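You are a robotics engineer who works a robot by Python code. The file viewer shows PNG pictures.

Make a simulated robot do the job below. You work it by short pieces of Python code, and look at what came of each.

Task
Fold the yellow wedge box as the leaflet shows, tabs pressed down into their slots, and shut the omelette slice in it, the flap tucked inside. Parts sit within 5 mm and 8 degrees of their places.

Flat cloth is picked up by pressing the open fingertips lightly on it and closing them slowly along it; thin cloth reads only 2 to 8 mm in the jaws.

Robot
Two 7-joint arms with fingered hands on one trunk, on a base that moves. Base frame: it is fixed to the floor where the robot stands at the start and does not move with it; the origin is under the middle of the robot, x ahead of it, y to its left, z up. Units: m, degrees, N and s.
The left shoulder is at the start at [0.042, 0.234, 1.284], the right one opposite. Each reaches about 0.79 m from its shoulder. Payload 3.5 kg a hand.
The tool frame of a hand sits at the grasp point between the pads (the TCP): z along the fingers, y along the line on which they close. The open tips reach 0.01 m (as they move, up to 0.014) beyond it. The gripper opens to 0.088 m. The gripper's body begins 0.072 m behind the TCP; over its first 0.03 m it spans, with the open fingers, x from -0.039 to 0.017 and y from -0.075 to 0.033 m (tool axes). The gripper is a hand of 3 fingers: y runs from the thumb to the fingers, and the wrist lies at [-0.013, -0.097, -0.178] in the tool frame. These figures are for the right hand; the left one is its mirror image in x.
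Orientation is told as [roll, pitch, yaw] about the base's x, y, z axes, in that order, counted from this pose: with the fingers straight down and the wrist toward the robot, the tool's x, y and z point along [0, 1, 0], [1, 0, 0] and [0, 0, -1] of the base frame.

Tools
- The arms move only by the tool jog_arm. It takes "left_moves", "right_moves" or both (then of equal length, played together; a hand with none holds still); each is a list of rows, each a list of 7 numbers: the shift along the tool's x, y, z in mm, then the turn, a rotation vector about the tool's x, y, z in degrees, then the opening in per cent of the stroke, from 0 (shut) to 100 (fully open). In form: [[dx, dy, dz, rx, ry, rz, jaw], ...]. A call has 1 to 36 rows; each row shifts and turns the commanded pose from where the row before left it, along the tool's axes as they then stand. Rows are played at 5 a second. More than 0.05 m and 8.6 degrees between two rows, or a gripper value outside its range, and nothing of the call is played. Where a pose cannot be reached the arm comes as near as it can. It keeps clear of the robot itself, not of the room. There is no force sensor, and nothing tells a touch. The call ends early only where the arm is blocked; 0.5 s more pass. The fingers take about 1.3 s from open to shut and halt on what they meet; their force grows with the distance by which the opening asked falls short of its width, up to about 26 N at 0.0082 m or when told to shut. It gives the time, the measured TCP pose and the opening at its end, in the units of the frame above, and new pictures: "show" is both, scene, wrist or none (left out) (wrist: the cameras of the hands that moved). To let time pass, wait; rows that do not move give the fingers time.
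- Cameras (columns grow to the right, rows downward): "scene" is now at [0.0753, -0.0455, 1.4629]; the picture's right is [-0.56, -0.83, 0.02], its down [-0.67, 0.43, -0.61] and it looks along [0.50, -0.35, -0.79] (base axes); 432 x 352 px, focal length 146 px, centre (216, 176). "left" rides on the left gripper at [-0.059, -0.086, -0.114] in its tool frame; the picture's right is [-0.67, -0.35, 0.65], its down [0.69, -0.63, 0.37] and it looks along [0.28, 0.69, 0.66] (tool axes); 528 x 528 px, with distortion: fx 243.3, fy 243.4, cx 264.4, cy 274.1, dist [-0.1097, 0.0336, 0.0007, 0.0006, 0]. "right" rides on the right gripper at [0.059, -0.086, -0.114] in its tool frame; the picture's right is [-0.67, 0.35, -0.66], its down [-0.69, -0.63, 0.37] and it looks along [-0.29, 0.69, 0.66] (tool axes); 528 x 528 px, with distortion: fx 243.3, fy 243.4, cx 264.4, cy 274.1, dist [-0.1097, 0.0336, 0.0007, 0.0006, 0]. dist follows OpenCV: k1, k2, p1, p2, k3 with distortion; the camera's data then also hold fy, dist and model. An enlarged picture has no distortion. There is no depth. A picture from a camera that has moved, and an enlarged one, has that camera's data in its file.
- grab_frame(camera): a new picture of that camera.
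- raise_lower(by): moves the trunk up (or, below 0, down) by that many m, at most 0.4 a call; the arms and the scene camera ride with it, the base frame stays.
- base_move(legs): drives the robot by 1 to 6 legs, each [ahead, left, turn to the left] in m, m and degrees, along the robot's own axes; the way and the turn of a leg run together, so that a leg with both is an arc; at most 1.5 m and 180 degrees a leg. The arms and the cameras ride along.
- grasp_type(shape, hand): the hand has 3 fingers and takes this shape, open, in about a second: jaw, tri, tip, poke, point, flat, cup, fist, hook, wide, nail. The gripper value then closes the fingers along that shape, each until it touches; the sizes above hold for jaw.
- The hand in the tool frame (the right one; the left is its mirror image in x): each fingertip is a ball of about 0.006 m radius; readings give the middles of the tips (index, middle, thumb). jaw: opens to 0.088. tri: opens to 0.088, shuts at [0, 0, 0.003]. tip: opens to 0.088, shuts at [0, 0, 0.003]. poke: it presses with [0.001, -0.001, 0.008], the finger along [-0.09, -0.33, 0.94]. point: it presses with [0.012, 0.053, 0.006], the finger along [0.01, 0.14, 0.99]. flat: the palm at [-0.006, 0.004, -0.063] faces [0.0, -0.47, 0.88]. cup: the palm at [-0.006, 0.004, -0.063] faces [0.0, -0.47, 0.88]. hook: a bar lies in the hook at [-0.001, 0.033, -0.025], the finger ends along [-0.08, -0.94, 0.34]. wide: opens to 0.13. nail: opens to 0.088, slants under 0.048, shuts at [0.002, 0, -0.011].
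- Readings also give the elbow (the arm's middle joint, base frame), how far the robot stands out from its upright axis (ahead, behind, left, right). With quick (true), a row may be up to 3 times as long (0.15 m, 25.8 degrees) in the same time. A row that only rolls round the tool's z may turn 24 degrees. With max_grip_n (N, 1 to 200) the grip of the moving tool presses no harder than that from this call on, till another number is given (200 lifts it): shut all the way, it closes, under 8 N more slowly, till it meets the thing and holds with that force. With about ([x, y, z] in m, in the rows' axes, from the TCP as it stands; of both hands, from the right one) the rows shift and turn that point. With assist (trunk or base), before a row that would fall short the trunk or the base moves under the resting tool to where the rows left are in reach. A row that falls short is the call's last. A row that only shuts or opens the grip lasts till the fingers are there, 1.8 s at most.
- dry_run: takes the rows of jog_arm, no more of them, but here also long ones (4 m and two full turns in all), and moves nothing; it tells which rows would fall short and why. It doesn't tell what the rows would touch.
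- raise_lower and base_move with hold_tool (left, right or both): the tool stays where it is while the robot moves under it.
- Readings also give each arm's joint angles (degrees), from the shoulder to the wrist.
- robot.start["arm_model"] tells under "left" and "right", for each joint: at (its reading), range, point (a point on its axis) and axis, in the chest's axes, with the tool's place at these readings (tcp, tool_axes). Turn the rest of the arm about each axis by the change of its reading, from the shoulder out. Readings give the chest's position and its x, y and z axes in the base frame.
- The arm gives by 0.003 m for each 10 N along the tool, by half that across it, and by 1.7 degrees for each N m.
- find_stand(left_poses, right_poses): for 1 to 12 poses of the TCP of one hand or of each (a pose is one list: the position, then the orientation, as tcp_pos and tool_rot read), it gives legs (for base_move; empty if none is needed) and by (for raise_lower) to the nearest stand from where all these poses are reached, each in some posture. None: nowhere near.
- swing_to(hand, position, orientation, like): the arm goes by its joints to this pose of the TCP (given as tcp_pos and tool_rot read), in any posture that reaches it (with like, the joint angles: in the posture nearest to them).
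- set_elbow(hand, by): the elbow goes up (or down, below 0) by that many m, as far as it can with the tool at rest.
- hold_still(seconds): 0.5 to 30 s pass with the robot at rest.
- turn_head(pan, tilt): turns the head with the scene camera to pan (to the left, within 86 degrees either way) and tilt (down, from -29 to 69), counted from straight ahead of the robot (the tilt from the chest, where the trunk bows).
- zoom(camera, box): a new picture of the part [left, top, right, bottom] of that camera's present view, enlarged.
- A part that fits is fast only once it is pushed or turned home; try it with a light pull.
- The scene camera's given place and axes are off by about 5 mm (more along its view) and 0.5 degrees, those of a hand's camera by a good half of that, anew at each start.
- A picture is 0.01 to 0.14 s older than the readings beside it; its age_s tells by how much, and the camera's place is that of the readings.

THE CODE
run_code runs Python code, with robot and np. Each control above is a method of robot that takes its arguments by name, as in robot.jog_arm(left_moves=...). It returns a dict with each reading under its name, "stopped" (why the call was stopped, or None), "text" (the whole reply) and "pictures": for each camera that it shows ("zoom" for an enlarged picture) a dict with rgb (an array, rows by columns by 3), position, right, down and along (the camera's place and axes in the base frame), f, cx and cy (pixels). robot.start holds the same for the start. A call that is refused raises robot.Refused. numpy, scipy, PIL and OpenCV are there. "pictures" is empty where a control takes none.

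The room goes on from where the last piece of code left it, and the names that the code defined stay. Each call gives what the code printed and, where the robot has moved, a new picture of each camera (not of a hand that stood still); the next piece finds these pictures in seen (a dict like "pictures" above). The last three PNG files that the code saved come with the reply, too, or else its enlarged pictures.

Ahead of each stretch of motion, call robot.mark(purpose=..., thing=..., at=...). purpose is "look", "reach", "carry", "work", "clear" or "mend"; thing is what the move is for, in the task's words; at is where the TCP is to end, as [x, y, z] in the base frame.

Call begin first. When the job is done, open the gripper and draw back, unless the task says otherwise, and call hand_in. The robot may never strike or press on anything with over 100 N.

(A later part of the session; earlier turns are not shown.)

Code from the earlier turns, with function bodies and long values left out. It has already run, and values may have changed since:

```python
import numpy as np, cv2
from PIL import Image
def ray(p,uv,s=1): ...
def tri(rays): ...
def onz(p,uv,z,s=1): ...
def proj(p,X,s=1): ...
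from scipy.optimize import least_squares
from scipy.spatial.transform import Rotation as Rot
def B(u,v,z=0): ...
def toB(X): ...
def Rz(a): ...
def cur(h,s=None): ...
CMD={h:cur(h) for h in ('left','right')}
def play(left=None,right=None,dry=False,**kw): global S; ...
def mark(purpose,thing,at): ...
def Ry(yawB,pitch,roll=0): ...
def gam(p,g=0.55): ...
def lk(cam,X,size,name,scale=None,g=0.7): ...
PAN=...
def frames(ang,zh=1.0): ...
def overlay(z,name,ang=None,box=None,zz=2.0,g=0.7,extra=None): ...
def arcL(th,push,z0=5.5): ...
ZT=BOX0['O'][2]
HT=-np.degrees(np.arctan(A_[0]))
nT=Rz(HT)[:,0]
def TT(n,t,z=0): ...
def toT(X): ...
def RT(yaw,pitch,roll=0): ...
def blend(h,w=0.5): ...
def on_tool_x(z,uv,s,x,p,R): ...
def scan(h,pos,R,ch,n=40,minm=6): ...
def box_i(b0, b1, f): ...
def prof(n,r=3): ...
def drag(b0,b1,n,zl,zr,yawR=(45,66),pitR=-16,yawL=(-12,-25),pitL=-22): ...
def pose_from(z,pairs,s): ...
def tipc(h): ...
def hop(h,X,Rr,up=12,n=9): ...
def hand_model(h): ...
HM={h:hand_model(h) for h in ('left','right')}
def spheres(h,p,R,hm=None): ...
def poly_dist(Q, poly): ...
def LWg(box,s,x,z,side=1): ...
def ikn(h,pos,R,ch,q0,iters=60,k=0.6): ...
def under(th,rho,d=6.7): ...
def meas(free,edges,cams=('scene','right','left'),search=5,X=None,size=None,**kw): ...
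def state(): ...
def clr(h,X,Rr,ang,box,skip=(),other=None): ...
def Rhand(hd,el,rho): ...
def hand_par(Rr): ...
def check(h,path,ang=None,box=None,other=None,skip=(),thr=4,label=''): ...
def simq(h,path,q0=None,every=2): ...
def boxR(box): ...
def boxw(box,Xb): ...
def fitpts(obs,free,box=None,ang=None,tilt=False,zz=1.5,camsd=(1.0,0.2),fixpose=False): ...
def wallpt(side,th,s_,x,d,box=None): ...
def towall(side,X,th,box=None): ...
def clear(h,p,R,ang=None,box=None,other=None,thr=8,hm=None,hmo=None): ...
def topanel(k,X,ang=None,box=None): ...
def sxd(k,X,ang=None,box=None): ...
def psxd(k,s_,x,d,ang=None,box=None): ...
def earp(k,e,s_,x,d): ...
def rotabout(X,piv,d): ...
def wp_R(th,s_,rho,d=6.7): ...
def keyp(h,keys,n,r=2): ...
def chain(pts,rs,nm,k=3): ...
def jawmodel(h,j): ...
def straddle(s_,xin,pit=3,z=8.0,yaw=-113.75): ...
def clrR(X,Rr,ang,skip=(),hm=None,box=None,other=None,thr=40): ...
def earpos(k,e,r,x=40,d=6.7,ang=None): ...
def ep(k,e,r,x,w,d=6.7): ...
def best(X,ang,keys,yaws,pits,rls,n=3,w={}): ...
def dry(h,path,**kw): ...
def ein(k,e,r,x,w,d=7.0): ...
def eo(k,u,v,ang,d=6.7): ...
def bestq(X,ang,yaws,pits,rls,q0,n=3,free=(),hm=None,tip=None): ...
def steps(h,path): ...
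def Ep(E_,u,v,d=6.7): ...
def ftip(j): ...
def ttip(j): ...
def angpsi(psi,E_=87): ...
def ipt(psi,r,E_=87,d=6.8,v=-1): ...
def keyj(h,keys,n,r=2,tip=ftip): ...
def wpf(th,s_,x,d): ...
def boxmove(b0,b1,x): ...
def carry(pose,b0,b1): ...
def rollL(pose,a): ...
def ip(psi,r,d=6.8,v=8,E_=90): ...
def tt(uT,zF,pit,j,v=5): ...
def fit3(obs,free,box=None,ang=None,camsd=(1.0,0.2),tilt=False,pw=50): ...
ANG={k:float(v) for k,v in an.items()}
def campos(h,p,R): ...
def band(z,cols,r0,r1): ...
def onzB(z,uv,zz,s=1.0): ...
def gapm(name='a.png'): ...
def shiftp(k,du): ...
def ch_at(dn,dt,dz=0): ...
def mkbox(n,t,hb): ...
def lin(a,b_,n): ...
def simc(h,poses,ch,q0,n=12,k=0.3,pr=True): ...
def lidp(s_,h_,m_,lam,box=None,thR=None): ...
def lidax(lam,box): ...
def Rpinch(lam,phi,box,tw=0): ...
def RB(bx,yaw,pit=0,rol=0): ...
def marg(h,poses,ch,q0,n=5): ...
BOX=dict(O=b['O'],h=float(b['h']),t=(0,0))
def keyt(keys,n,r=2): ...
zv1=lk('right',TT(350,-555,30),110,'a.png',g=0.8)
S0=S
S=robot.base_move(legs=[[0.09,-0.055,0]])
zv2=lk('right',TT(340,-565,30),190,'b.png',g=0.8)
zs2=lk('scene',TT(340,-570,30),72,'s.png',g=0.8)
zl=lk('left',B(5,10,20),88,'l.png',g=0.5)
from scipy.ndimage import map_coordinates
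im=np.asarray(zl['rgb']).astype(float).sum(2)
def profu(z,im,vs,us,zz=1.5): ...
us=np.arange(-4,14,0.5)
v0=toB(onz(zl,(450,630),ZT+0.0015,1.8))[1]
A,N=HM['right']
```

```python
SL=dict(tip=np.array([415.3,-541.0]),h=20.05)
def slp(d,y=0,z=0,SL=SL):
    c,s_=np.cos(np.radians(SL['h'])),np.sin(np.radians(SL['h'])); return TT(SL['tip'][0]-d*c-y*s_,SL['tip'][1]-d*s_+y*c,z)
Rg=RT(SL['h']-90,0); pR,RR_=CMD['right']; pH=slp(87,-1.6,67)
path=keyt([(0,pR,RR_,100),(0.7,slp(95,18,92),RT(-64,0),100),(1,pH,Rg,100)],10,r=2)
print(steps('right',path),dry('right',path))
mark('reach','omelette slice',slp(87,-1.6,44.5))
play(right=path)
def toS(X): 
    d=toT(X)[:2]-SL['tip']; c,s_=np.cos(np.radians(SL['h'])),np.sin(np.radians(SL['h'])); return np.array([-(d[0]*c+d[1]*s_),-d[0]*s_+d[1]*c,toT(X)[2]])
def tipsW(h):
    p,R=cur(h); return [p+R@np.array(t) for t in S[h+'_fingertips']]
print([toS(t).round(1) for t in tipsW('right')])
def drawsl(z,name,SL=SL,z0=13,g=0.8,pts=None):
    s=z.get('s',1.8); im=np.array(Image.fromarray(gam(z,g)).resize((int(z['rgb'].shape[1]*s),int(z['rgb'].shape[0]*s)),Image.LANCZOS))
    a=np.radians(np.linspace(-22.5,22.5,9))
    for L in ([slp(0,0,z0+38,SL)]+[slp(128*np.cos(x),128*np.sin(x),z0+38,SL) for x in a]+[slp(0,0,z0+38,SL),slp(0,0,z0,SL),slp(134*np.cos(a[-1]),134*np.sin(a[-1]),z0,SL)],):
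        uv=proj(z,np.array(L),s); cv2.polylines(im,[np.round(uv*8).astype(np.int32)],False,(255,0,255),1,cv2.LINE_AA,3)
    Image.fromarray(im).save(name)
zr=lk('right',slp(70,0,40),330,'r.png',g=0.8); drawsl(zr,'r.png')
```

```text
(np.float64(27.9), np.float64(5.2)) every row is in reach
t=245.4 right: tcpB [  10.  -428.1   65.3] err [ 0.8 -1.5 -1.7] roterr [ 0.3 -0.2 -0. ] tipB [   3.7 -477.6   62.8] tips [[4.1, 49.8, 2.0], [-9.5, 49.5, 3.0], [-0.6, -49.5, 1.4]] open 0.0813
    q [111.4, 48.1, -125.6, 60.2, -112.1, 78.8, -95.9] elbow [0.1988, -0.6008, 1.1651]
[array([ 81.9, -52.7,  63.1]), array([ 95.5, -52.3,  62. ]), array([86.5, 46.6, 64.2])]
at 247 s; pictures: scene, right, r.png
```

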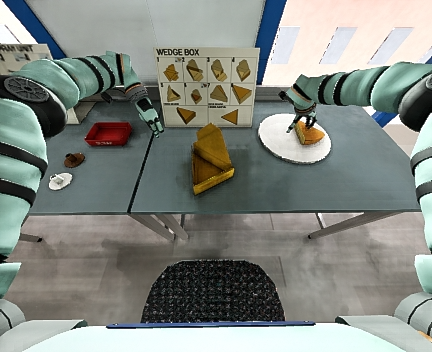

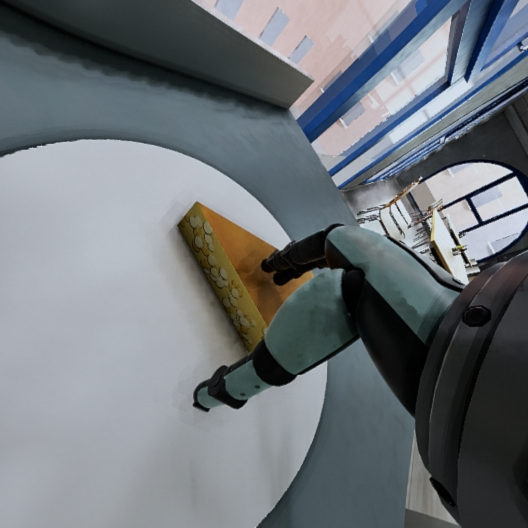

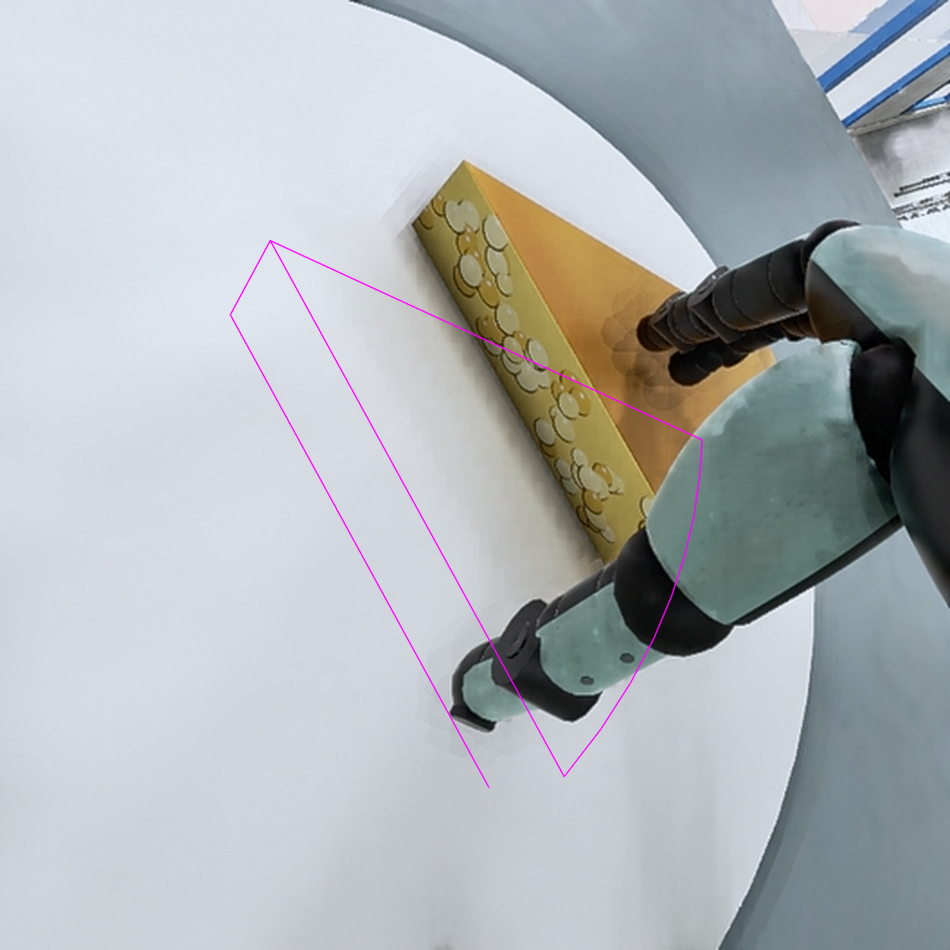

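```python
zs3=lk('scene',TT(340,-570,30),100,'s.png',g=0.8); drawsl(zs3,'s.png')
for nm,uv,zz in [('tip top',(464,160),51),('tip bot',(412,224),13),('Ledge',(655,496),51),('Lbot',(606,563),13),('Redge',(700,297),51),('Rtop',(772,351),51)]:
    print(nm,toT(onz(zr,uv,ZT+zz/1000,1.8)).round(1))
print(toT(zr['position']),toT(cur('right')[0]),zr.get('age_s'))
print(S['text'])
for w in path: print(toT(w[0]).round(0),end=' ')
```

```text
tip top [ 426.2 -600.9   51. ]
tip bot [ 427.2 -602.8   13. ]
Ledge [ 317.9 -598.1   51. ]
Lbot [ 301.5 -599.9   13. ]
Redge [ 360.2 -666.4   51. ]
Rtop [ 328.3 -689.8   51. ]
[ 357.1646 -476.2399  182.9022] [ 335.5632 -573.1496   65.3064] 0.133
time: 245.4
left_tcp_pos: [0.5187, -0.1191, 0.9115]
left_tool_rot: [-0.2, -5.0, -146.8]
left_opening: 0.0
left_shape: poke
left_fingertips: [[-0.0018, 0.0005, 0.0032], [0.0085, -0.0036, -0.0408], [-0.0057, -0.003, -0.0339]]
left_joint angles: [108.0, 38.8, -121.8, 35.2, -56.2, 125.8, 8.5]
left_elbow: [0.3412, 0.0119, 1.14]
right_tcp_pos: [0.4921, -0.6873, 0.8659]
right_tool_rot: [0.2, 0.3, -81.7]
right_opening: 0.0813
right_shape: jaw
right_fingertips: [[0.0041, 0.0498, 0.002], [-0.0095, 0.0495, 0.003], [-0.0006, -0.0495, 0.0014]]
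right_joint angles: [111.4, 48.1, -125.6, 60.2, -112.1, 78.8, -95.9]
right_elbow: [0.1988, -0.6008, 1.1651]
right joints allow a turn about the tool's z of: [30.0, -70.0]
trunk travel left (down, up): [-0.17, 0.285]
robot x, y, heading: [-0.1007, -0.1934, -12.0]
stands out: [0.739, 0.243, 0.364, 0.426]
chest position: [-0.0599, -0.203, 1.0895]
chest axes: [[0.9551, -0.2014, -0.2175], [0.2064, 0.9785, 0.0002], [0.2128, -0.0451, 0.9761]]
head pan, tilt: [0.1, 45.0]
[ 237. -474.  114.] [ 251. -488.  113.] [ 271. -507.  111.] [ 288. -525.  107.] [ 303. -539.  101.] [ 314. -551.   96.] [ 323. -560.   89.] [ 330. -567.   79.] [ 333. -571.   71.] [ 334. -572.   67.]
at 249 s; pictures: s.png
```

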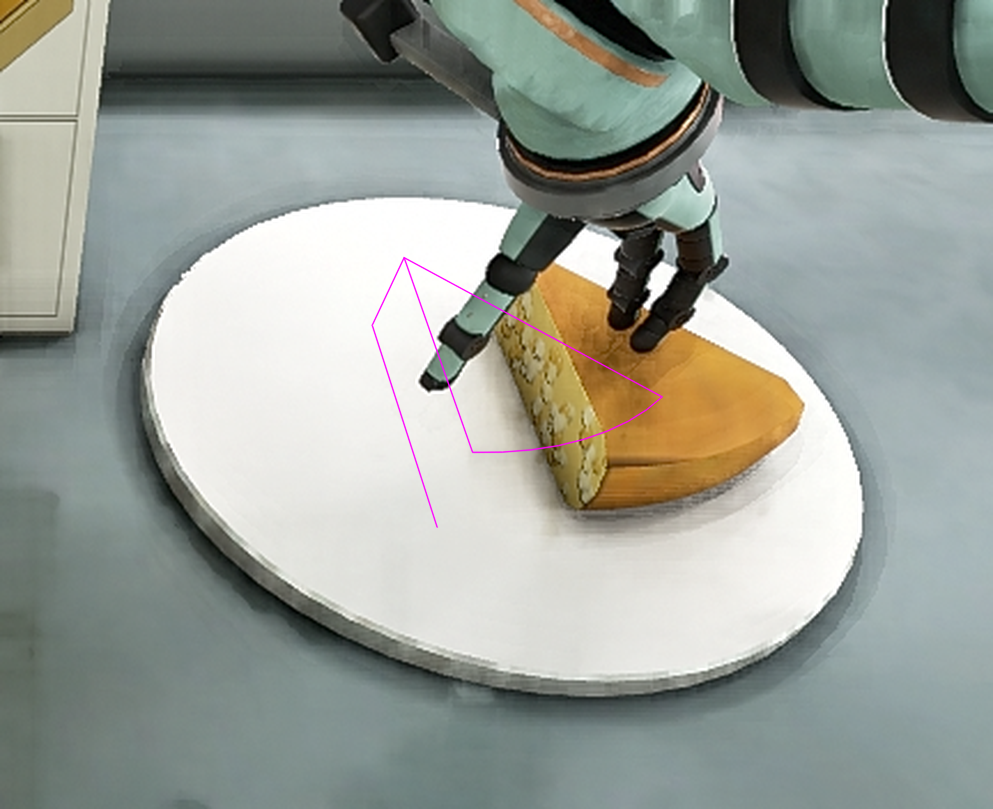

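```python
zr2=lk('right',TT(370,-620,40),230,'r.png',g=0.8)
SL.update(tip=np.array([426.5,-601.5]),h=20.5); drawsl(zr2,'r.png'); zs4=lk('scene',TT(350,-620,30),72,'s.png',g=0.8); drawsl(zs4,'s.png')
for z_,nm,pts in [(zs2,'before',[(8,365),(590,787)]),(zs3,'now',[(143,385),(575,682)])]:
    print(nm,[toT(onz(z_,uv,ZT+0.012,2.3)).round(0) for uv in pts])
def platefit(z):
    im=np.asarray(z['rgb']).astype(float); m=(im.min(2)>205).astype(np.uint8); n_,lab,st,_=cv2.connectedComponentsWithStats(m); k=1+np.argsort(-st[1:,4])[0]
    c_=cv2.findContours((lab==k).astype(np.uint8),cv2.RETR_EXTERNAL,cv2.CHAIN_APPROX_NONE)[0][0][:,0]
    P=np.array([toT(onz(z,uv,ZT+0.013))[:2] for uv in c_[::3]])
    s=least_squares(lambda x:np.linalg.norm(P-x[:2],axis=1)-x[2],[330,-570,150],loss='cauchy'); return s.x.round(1)
print(platefit(zs2),platefit(zs3))
```

```text
before [array([ 380., -424.,   12.]), array([ 197., -564.,   12.])]
now [array([ 374., -422.,   12.]), array([ 197., -568.,   12.])]
[ 357.  -583.7  158. ] [ 357.6 -583.7  157.9]
at 255 s; pictures: r.png, s.png
```

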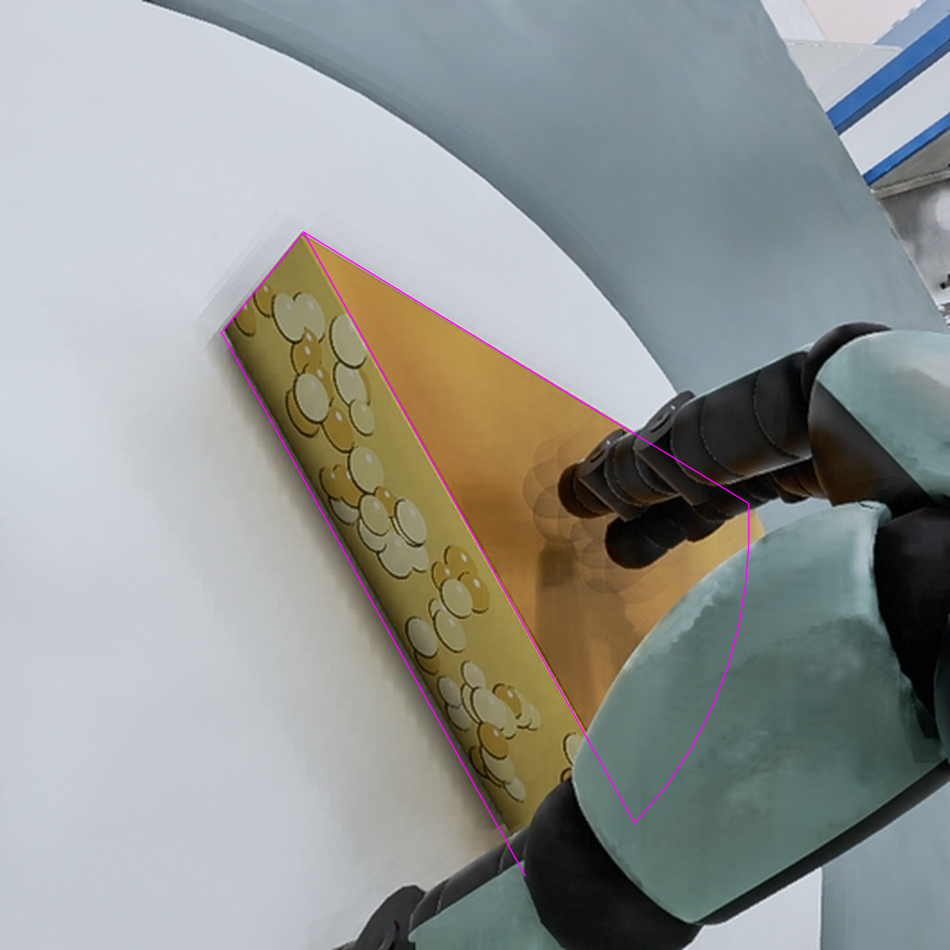

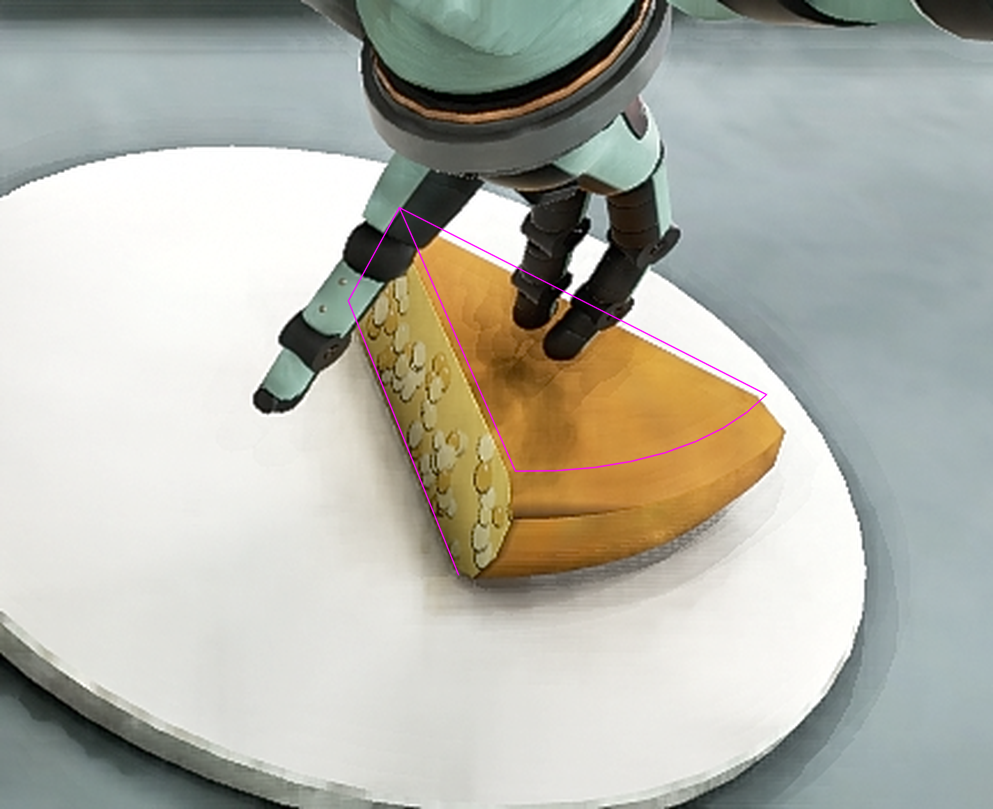

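```python
Rg=RT(SL['h']-90,0); pR,RR_=CMD['right']; pH=slp(88,-0.3,66)
path=keyt([(0,pR,RR_,100),(0.5,(pR+pH)/2+[0,0,0.006],Rg,100),(1,pH,Rg,100)],5,r=1)
print(steps('right',path),dry('right',path+[(slp(88,-0.3,46),Rg,100.0)]))
mark('reach','omelette slice',slp(87,-1.6,44.5))
play(right=path)
print([toS(t).round(1) for t in tipsW('right')])
zr=lk('right',slp(70,0,40),330,'r.png',g=0.8); drawsl(zr,'r.png')
```

```text
(np.float64(15.6), np.float64(0.2)) every row is in reach
t=258.4 right: tcpB [ -14.4 -484.    64.9] err [-0.3 -0.9 -1.1] roterr [0.6 0.1 0.1] tipB [ -20.1 -533.5   62.1] tips [[4.1, 49.8, 2.0], [-9.5, 49.5, 3.0], [-0.6, -49.5, 1.4]] open 0.0813
    q [107.1, 50.8, -124.2, 51.3, -109.5, 74.5, -104.8] elbow [0.1874, -0.6174, 1.147]
[array([ 83.9, -51. ,  62.4]), array([ 97.5, -50.7,  61.4]), array([88.8, 48.3, 64. ])]
at 260 s; pictures: scene, right, r.png
```

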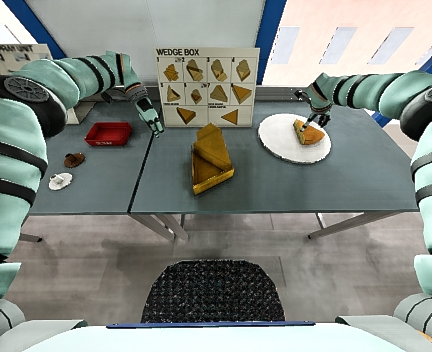

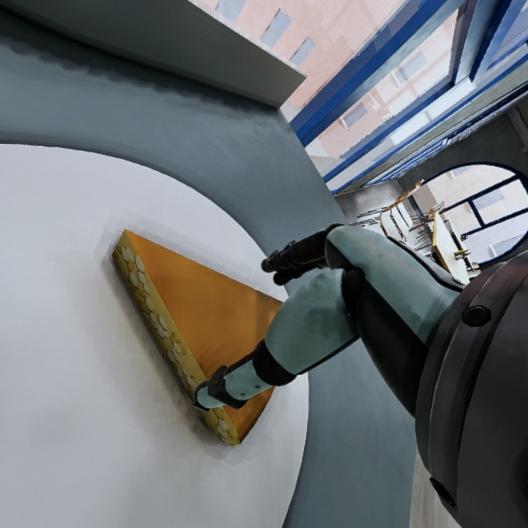

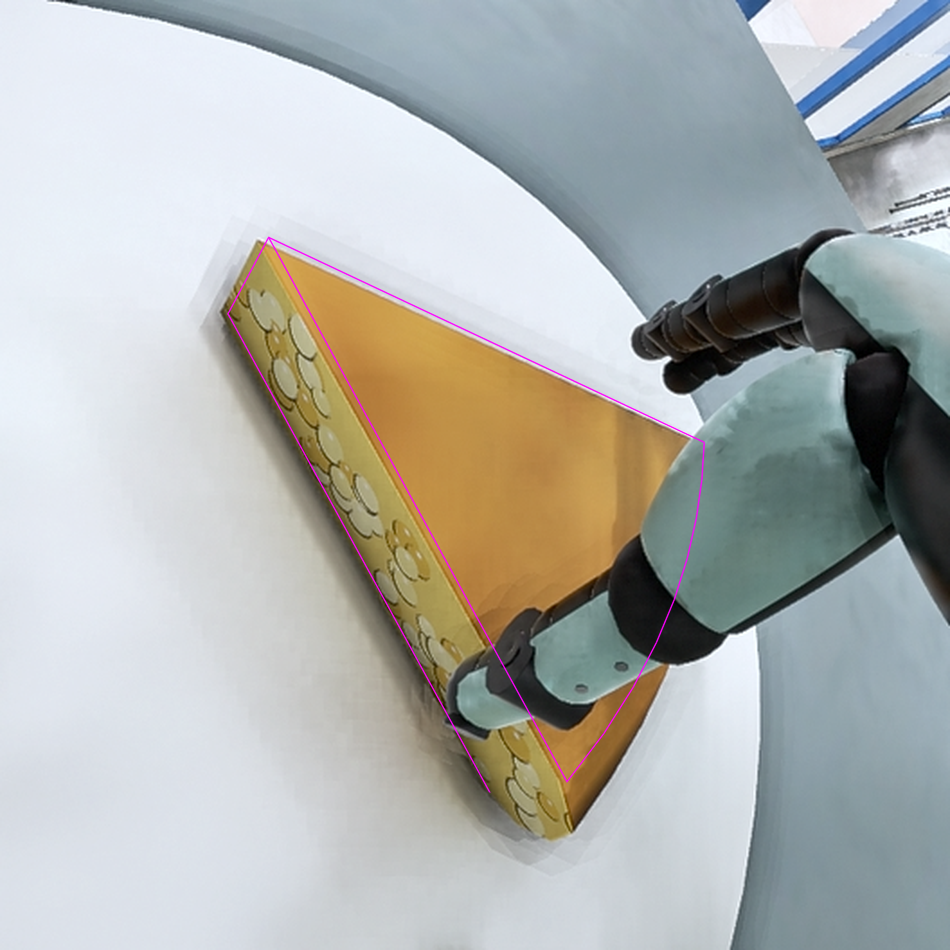

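```python
path=[(slp(87.3,0,zz),Rg,100.0) for zz in (61,54,48,45)]
path.append((path[-1][0],Rg,0.0))
play(right=path,max_grip_n=8)
print([toS(t).round(1) for t in tipsW('right')])
zr=lk('right',slp(70,0,40),330,'r.png',g=0.8); drawsl(zr,'r.png'); zs4=lk('scene',TT(350,-620,30),72,'s.png',g=0.8)
```

```text
t=264.1 right: tcpB [ -12.1 -483.4   43.7] err [ 1.2 -0.4 -1.3] roterr [0.5 0.1 0.1] tipB [ -15. -521.   39.] tips [[4.6, 37.6, 4.1], [-8.9, 44.4, 3.7], [1.4, -41.5, 3.1]] open 0.0706
    q [104.6, 49.2, -123.7, 49.5, -109.5, 72.9, -103.5] elbow [0.1934, -0.6143, 1.1352]
[array([ 81.4, -37.7,  39.3]), array([ 94.8, -44.5,  39.6]), array([84.7, 41.4, 41. ])]
at 264 s; pictures: scene, right, r.png, s.png
```

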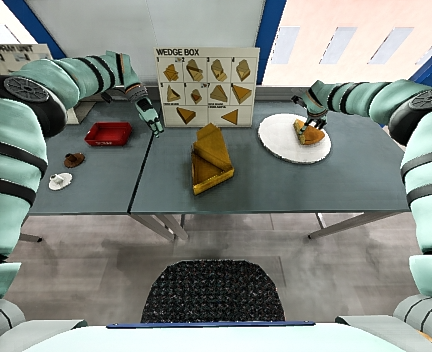

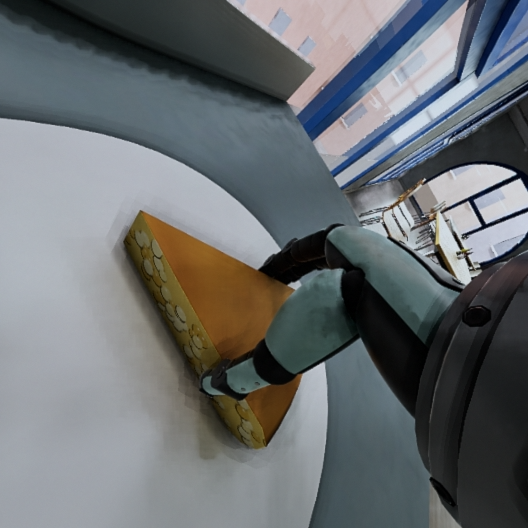

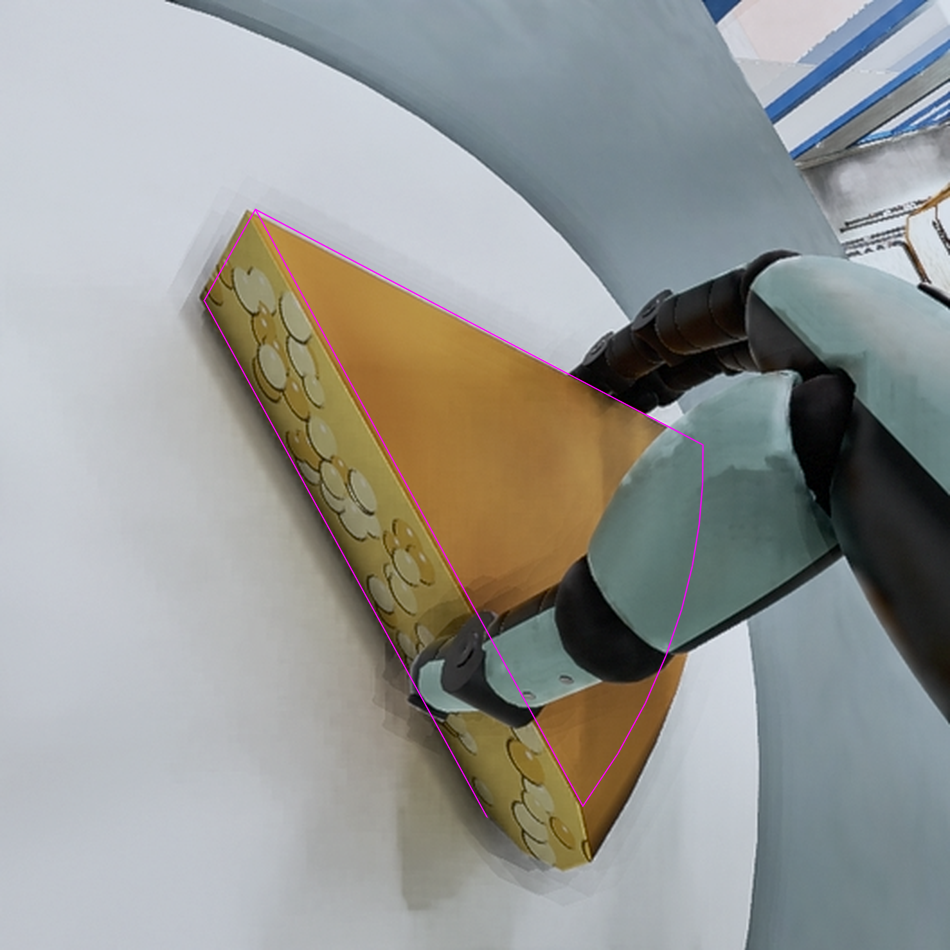

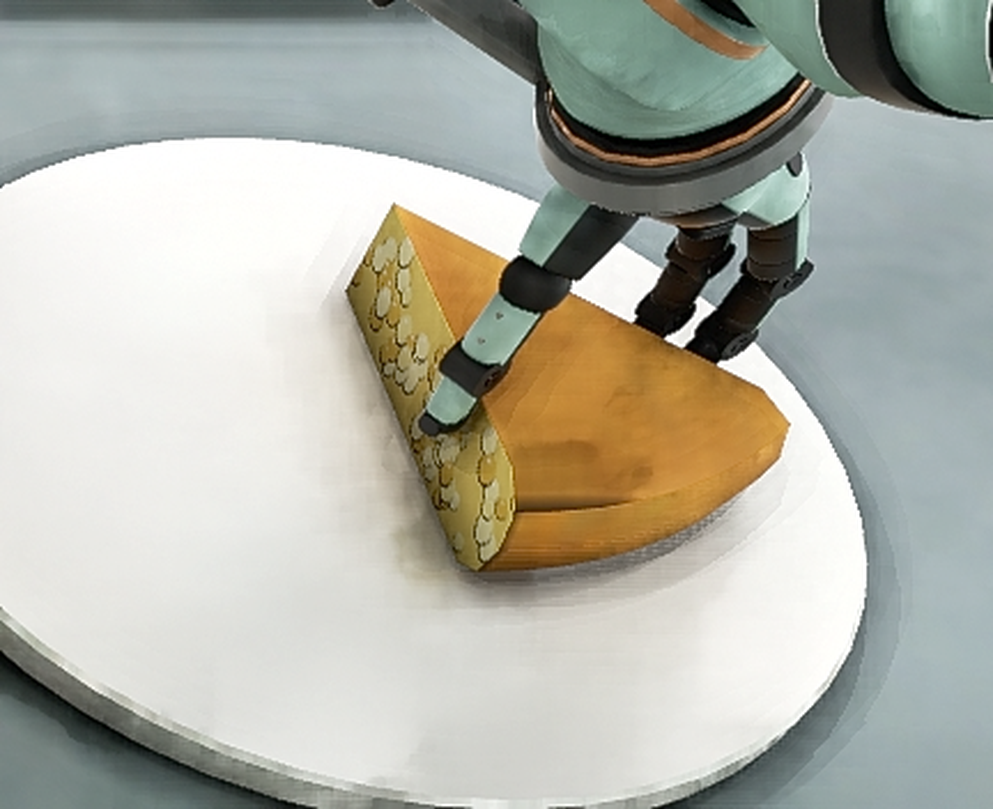

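```python
pg,Rg=CMD['right']; pm,Rm=cur('right')
SL.update(tip=SL['tip']+np.array([-0.3,1.5]),h=21.1)
# slice frame in the tool frame
SLT=dict(tip=Rm.T@(slp(0,0,13)-pm),R=Rm.T@Rz(SL['h']+HT))
def slh(d,y,z,pose=None):
    p,R=pose or cur('right'); return p+R@(SLT['tip']+SLT['R']@np.array([-d,y,z])/1000)
def drawheld(z,name,g=0.8,box=False):
    s=z.get('s',1.8)
    if box: overlay(z,name,g=g,zz=1.0); im=np.array(Image.open(name))
    else: im=np.array(Image.fromarray(gam(z,g)).resize((int(z['rgb'].shape[1]*s),int(z['rgb'].shape[0]*s)),Image.LANCZOS))
    a=np.radians(np.linspace(-22.5,22.5,9))
    L=[slh(0,0,38)]+[slh(128*np.cos(x),128*np.sin(x),38) for x in a]+[slh(0,0,38),slh(0,0,0),slh(134*np.cos(a[-1]),134*np.sin(a[-1]),0)]
    cv2.polylines(im,[np.round(proj(z,np.array(L),s)*8).astype(np.int32)],False,(0,255,255),1,cv2.LINE_AA,3); Image.fromarray(im).save(name)
path=[(pg+np.array([0,0,dz/1000])-nT*dn/1000,Rg,0.0) for dz,dn in ((3,0),(9,0),(18,1),(28,4),(36,8))]
mark('carry','omelette slice',B(66,0,33))
play(right=path)
zr=lk('right',slh(70,0,27),330,'r.png',g=0.8); drawheld(zr,'r.png'); zs4=lk('scene',slh(80,0,20),72,'s.png',g=0.8); drawheld(zs4,'s.png')
```

```text
t=265.6 right: tcpB [ -20.1 -479.7   79.5] err [-0.  -0.9 -1.5] roterr [ 0.5 -0.   0.2] tipB [ -22.3 -516.6   75.6] tips [[5.1, 36.8, 3.3], [-8.9, 44.4, 3.7], [1.1, -40.3, 3.1]] open 0.0675
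    q [110.1, 53.2, -125.1, 56.0, -110.6, 75.6, -103.6] elbow [0.1806, -0.622, 1.1604]
at 266 s; pictures: scene, right, r.png, s.png
```

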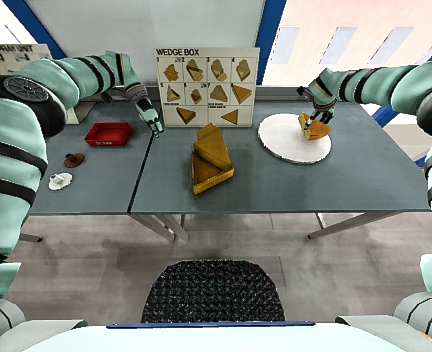

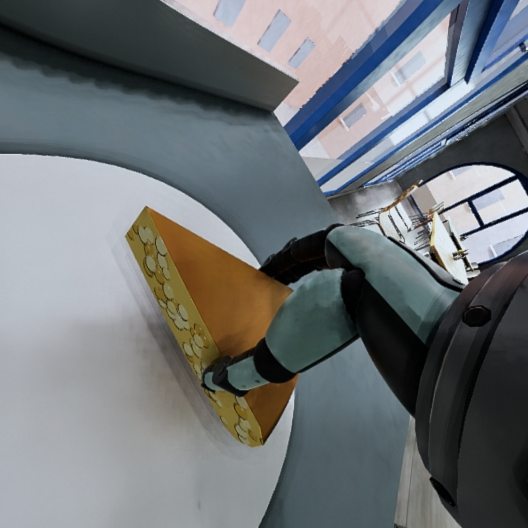

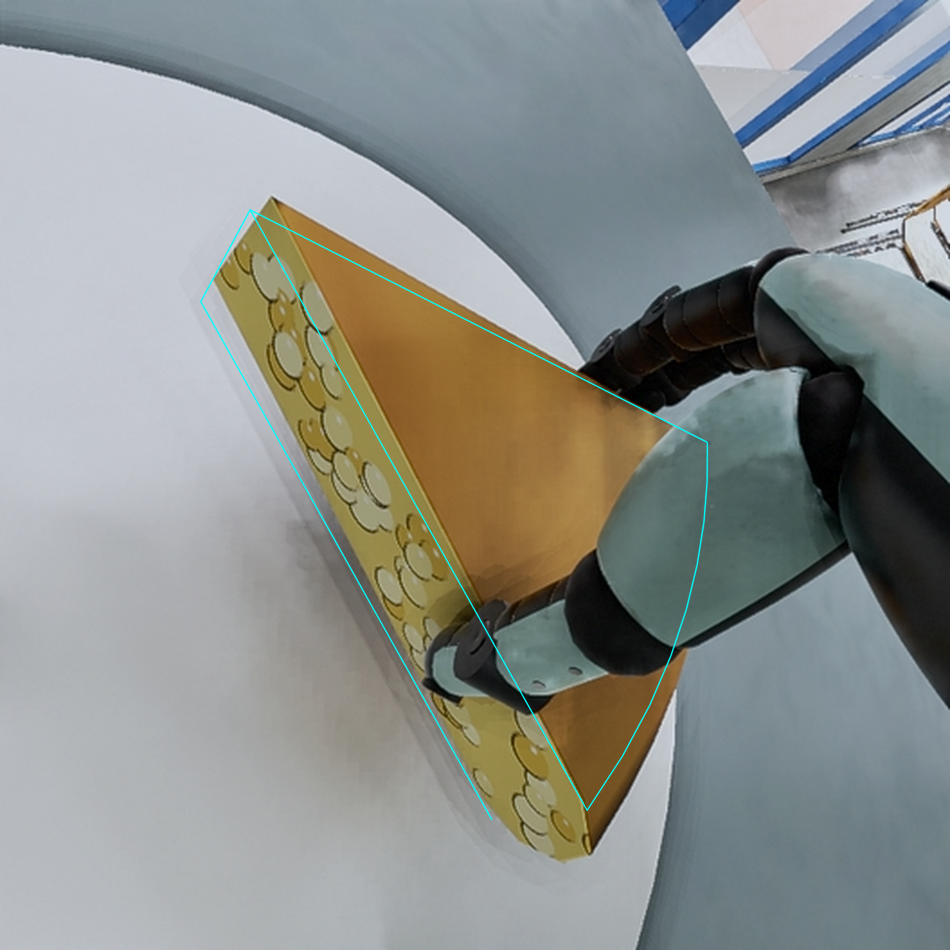

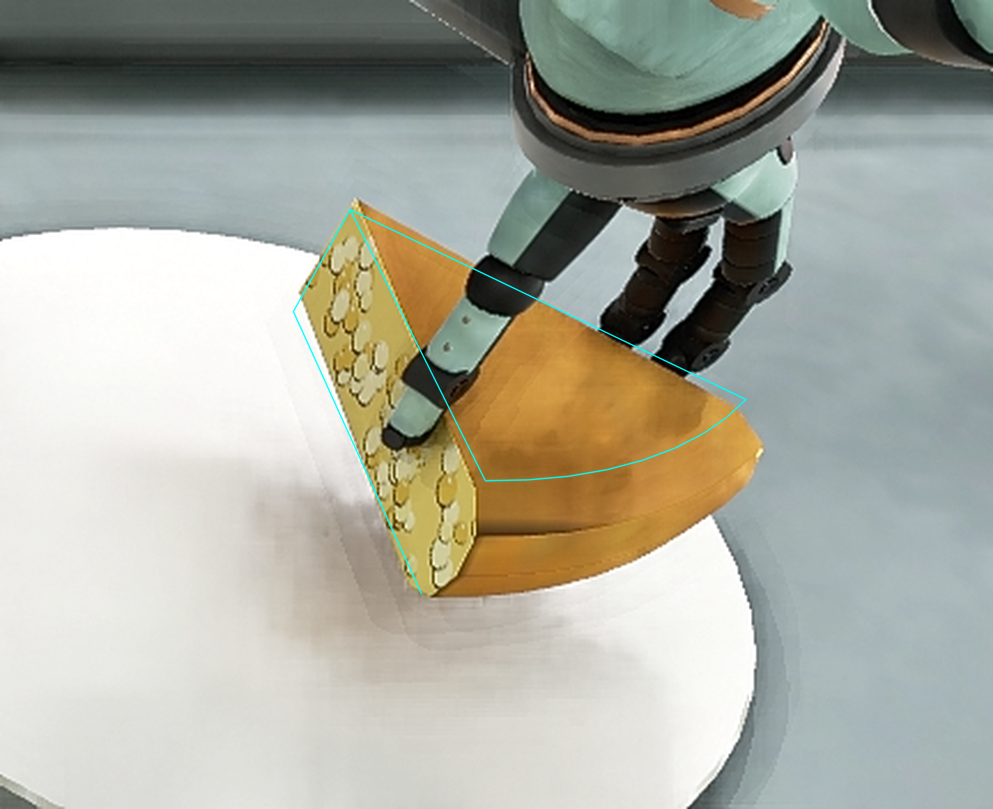

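```python
def slpts(pose):
    a=np.radians(np.linspace(-22.5,22.5,7)); o=[]
    for z_ in (0,19,38):
        o+=[slh(140*np.cos(x),140*np.sin(x),z_,pose) for x in a]
        for sg in (-1,1): o+=[slh(r_*np.cos(a[-1]),sg*r_*np.sin(a[-1]),z_,pose) for r_ in np.arange(0,140,15)]
    return np.array(o)
def slclear(pose,box=None):
    box=box or BOX; Xb=(slpts(pose)-box['O'])@boxR(box)*1000; F=frames(ANG)
    return {k:round(float(poly_dist((Xb-F[k][1])@F[k][0]-[0,0,1],PAN[k][3]).min()),1) for k in ('L','R','I','S','lid','flap','floor')}
pR,RR_=CMD['right']; Rb=Ry(-88,0)
path=keyt([(0,pR,RR_,0),(0.42,TT(170,-440,104),RT(-64,0),0),(0.66,B(-68,-42,104),Ry(-89,0),0),(0.82,B(0,-2,101),Rb,0),(1,B(62,1,96),Rb,0)],22,r=3)
for w in path: print(toB(w[0]).round(0),min(slclear(w[:2]).items(),key=lambda x:x[1]),clear('right',w[0],w[1],hm=jawmodel('right',80),thr=6,other=cur('left')))
print(steps('right',path),dry('right',path+[(B(66,1,zz),Rb,0.0) for zz in (70,45,33)]))
```

```text
[ -22. -472.   82.] ('R', 330.9) {}
[ -25. -459.   84.] ('R', 318.7) {}
[ -30. -438.   88.] ('R', 299.9) {}
[ -36. -409.   92.] ('R', 273.8) {}
[ -42. -379.   96.] ('R', 246.9) {}
[ -47. -347.   99.] ('R', 219.6) {}
[ -51. -314.  101.] ('R', 192.4) {}
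[ -55. -280.  103.] ('R', 165.6) {}
[ -59. -245.  104.] ('R', 137.3) {}
[ -63. -208.  104.] ('R', 106.8) {}
[ -68. -163.  104.] ('R', 70.3) {}
[ -72. -117.  104.] ('R', 33.1) {}
[-73. -75. 104.] ('lid', 3.8) {}
[-68. -43. 104.] ('S', 18.6) {}
[-52. -23. 104.] ('S', 18.0) {}
[-26.  -9. 102.] ('S', 16.8) {}
[ -2.  -2. 101.] ('S', 15.4) {}
[ 18.   2. 100.] ('S', 14.1) {}
[36.  4. 98.] ('S', 13.1) {}
[50.  4. 97.] ('S', 11.4) {}
[58.  2. 96.] ('S', 10.8) {'index-lid': 4.4}
[62.  1. 96.] ('S', 10.8) {'index-lid': 1.6}
(np.float64(46.5), np.float64(1.5)) every row is in reach
at 266 s; pictures: scene
```

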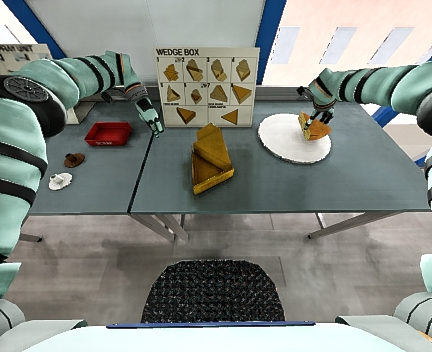

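```python
path=keyt([(0,pR,RR_,0),(0.40,TT(160,-440,104),RT(-64,0),0),(0.62,B(-92,-70,104),Ry(-89,0),0),(0.75,B(-55,-8,103),Rb,0),(1,B(58,4,96),Rb,0)],28,r=3)
print([min(slclear(w[:2]).values()) for w in path]); print(steps('right',path),dry('right',path))
mark('carry','omelette slice',B(66,0,33))
play(right=path)
zr=lk('right',B(85,0,50),380,'r.png',g=0.7); drawheld(zr,'r.png',box=True); zs=lk('scene',B(70,0,60),110,'s.png'); drawheld(zs,'s.png',box=True); zl=lk('left',B(70,20,50),200,'l.png'); drawheld(zl,'l.png',box=True)
```

```text
[331.1, 319.8, 302.7, 280.1, 257.7, 235.7, 214.3, 193.8, 174.1, 153.8, 133.1, 111.9, 89.4, 66.0, 43.0, 24.5, 19.5, 18.5, 18.1, 17.6, 17.3, 16.5, 15.2, 14.0, 12.7, 11.3, 10.6, 10.4]
(np.float64(30.8), np.float64(1.2)) every row is in reach
t=272.1 right: tcpB [58.   4.  96.8] err [0.  0.  0.8] roterr [ 0.4 -0.2 -0. ] tipB [ 64.2 -31.7  92.2] tips [[5.0, 36.1, 4.2], [-9.0, 42.1, 3.3], [-0.2, -40.4, 2.8]] open 0.0692
    q [130.0, 15.7, -108.8, 86.5, -114.5, 105.0, -67.6] elbow [0.2254, -0.4075, 1.2179]
at 272 s; pictures: scene, right, r.png, s.png, l.png
```

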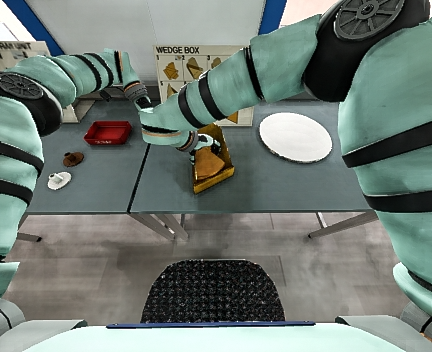

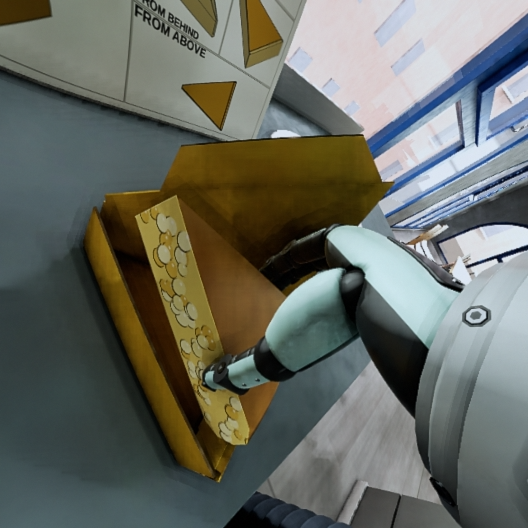

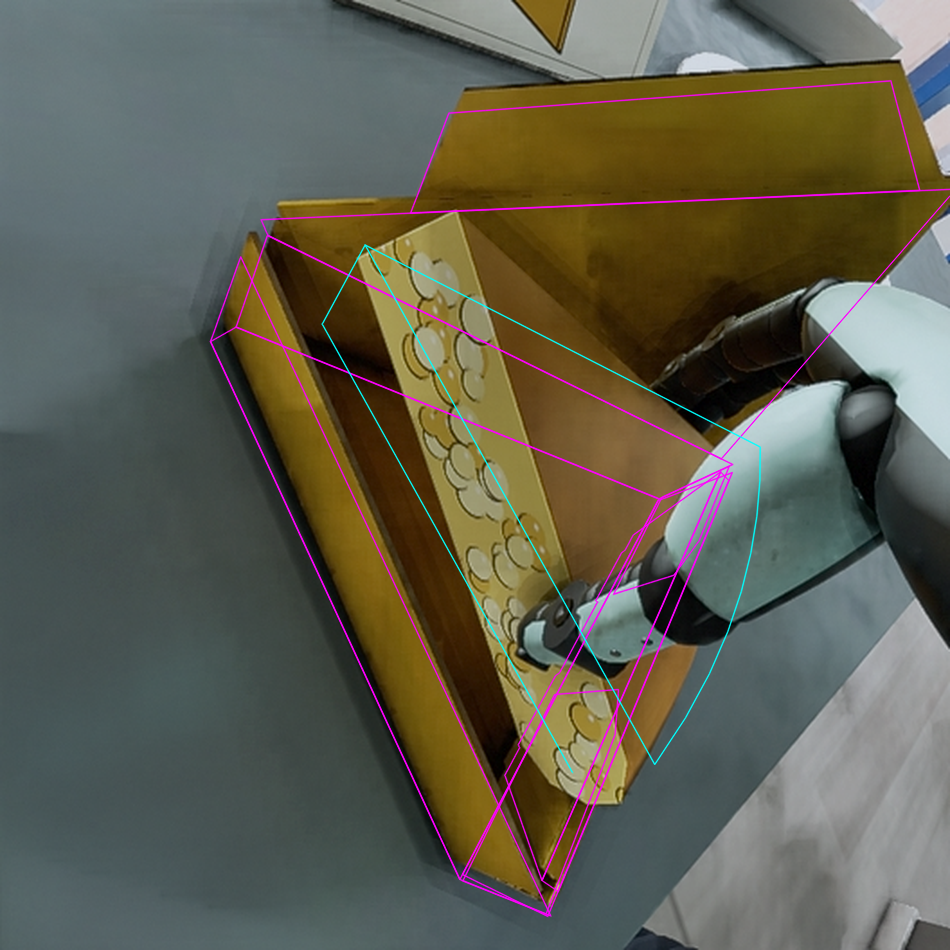

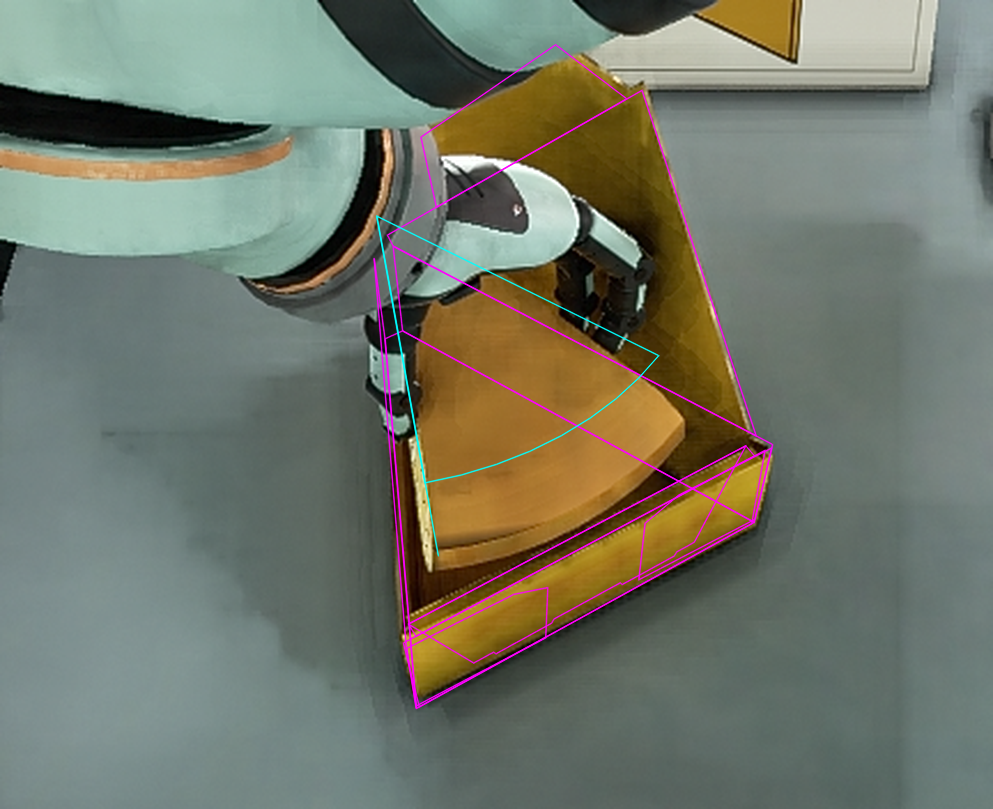

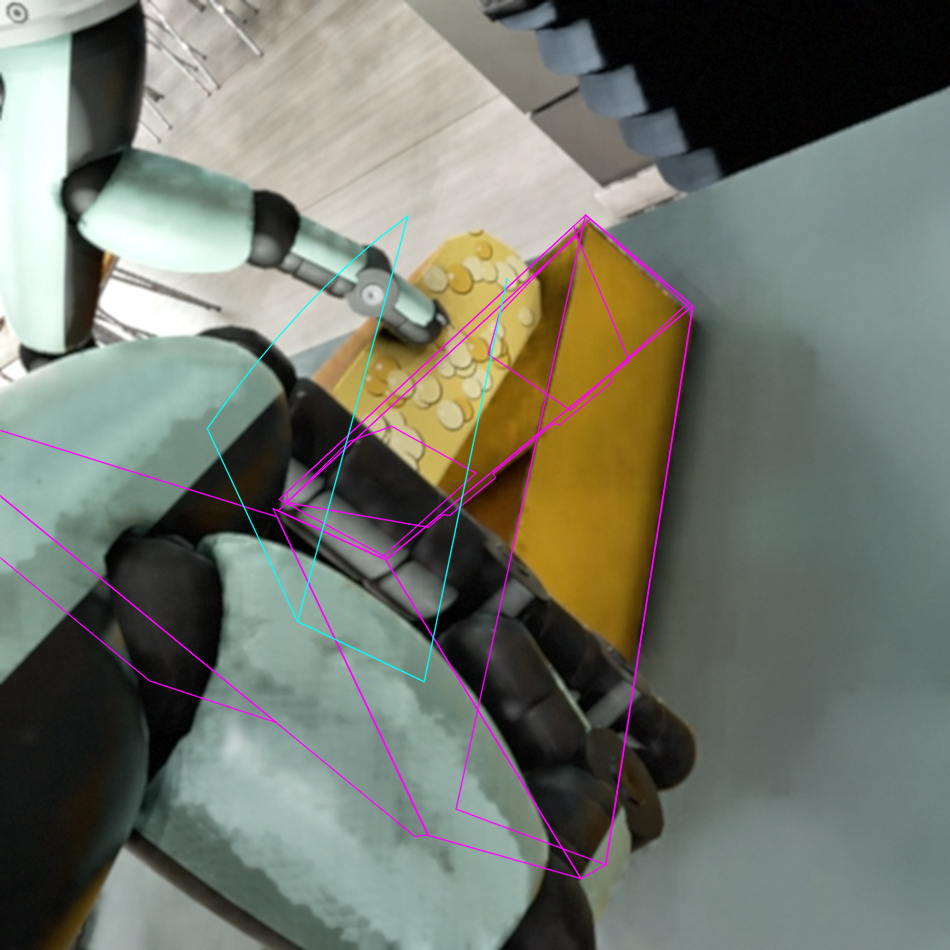

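```python
def fpt(r_,side,z_): return np.array([-r_*np.cos(np.radians(22.5)),side*r_*np.sin(np.radians(22.5)),z_])
def fitsl(obs,pose=None):
    p,R=pose or cur('right'); T0=p+R@SLT['tip']; Rs0=R@SLT['R']
    def res(x):
        Rs=Rot.from_rotvec(np.radians(x[3:])).as_matrix()@Rs0; r=[]
        for z,uv,q in obs:
            X=T0+x[:3]/1000+Rs@q/1000; r.append((proj(z,X,z['s'])[0]-uv)/z['s']/z['f']*((X-z['position'])@z['along'])/0.001)
        return np.concatenate(r+[x[:3]/100,x[3:]/100])
    s=least_squares(res,np.zeros(6),loss='soft_l1'); x=s.x
    Rs=Rot.from_rotvec(np.radians(x[3:])).as_matrix()@Rs0; T=T0+x[:3]/1000
    print('res',np.linalg.norm(s.fun[:2*len(obs)].reshape(-1,2),axis=1).round(1))
    return dict(tip=R.T@(T-p),R=R.T@Rs)
obs=[(zr,(457,212),fpt(0,1,38)),(zr,(358,257),fpt(0,1,0)),(zr,(622,802),fpt(140,1,30)),(zr,(588,804),fpt(140,1,7)),(zr,(550,787),fpt(134,1,1)),
     (zl,(447,240),fpt(129,1,38)),(zl,(489,231),fpt(140,1,30)),(zl,(541,283),fpt(140,1,7)),(zl,(541,315),fpt(134,1,1)),
     (zs,(685,420),fpt(140,-1,30)),(zs,(437,550),fpt(140,1,30))]
SLT0=SLT; SLT=fitsl(obs)
obs=[(zr,(278,202),'lid',(199.3,-56.2)),(zr,(464,89),'flap',(201.5,-127.2)),(zr,(900,61),'flap',(170.6,-215.5)),(zr,(427,196),'flap',(184.6,-97.4)),(zr,(251,233),'L',(195,52.4)),(zr,(550,908),'L',(21,129)),(zr,(467,878),'L',(0,81.2)),(zr,(226,318),'L',(174,4.6)),
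     (zs,(418,706),'E',(0,79.9)),(zs,(757,529),'E',(0,-79.9)),(zs,(772,451),'E',(-52.7,-79.7)),(zs,(403,637),'E',(-52.7,79.7)),(zs,(643,83),'lid',(138.7,-226.1)),
     (zl,(586,218),'E',(-52.7,79.7)),(zl,(691,311),'E',(0,79.9))]
b,an,cams=fitpts(obs,['L','R','lid','flap','E'],zz=1.0)
BOX=dict(O=b['O'],h=float(b['h']),t=(0,0)); ANG.update({k:float(an[k]) for k in ('L','R','lid','flap','E')})
def slrep(pose=None):
    p,R=pose or cur('right'); print('slice rpy in box',Rot.from_matrix(boxR(BOX).T@R@SLT['R']).as_euler('xyz',degrees=True).round(1),{k:toB(slh(*v,pose)).round(1).tolist() for k,v in dict(tipb=(0,0,0),crust=(140,0,7),crustb=(134,0,0),Lc=(129.3,53.6,7),Rc=(129.3,-53.6,7)).items()})
slrep(); print(toB(cur('right')[0]),[toB(t).round(1) for t in tipsW('right')],slclear(cur('right')))
zr=lk('right',B(85,0,50),380,'r.png',g=0.7); drawheld(zr,'r.png',box=True); zs=lk('scene',B(70,0,60),110,'s.png'); drawheld(zs,'s.png',box=True)
```

```text
res [ 1.1  2.3  1.5 11.9  9.9  2.8  3.3  2.7  1.5  0.3  1. ]
T [ 102.1 -214.9    0. ] hd 30.6 tilt [0 0] {'L': (np.float64(91.0), np.float64(1.1)), 'R': (np.float64(85.7), np.float64(2.1)), 'lid': (np.float64(3.2), np.float64(3.3)), 'flap': (np.float64(-2.2), np.float64(6.6)), 'E': (np.float64(90.5), np.float64(1.4))} res [0.2 0.9 0.5 0.4 1.7 0.5 3.7 2.7 1.3 1.5 1.2 0.4 3.  0.1 0.2]
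slice rpy in box [  1.1 -19.1   2.1] {'tipb': [144.1, 10.1, 92.9], 'crust': [9.6, 5.0, 53.8], 'crustb': [17.6, 5.4, 49.2], 'Lc': [17.4, 58.9, 58.3], 'Rc': [22.0, -48.2, 56.3]}
[57.4229  5.8032 96.8062] [array([ 64.5, -29.9,  92.4]), array([ 50.8, -36.7,  93.2]), array([55. , 46.1, 94.2])] {'L': 10.2, 'R': 23.3, 'I': 4.9, 'S': 7.6, 'lid': 23.8, 'flap': 29.5, 'floor': 45.2}
at 272 s; pictures: r.png, s.png
```

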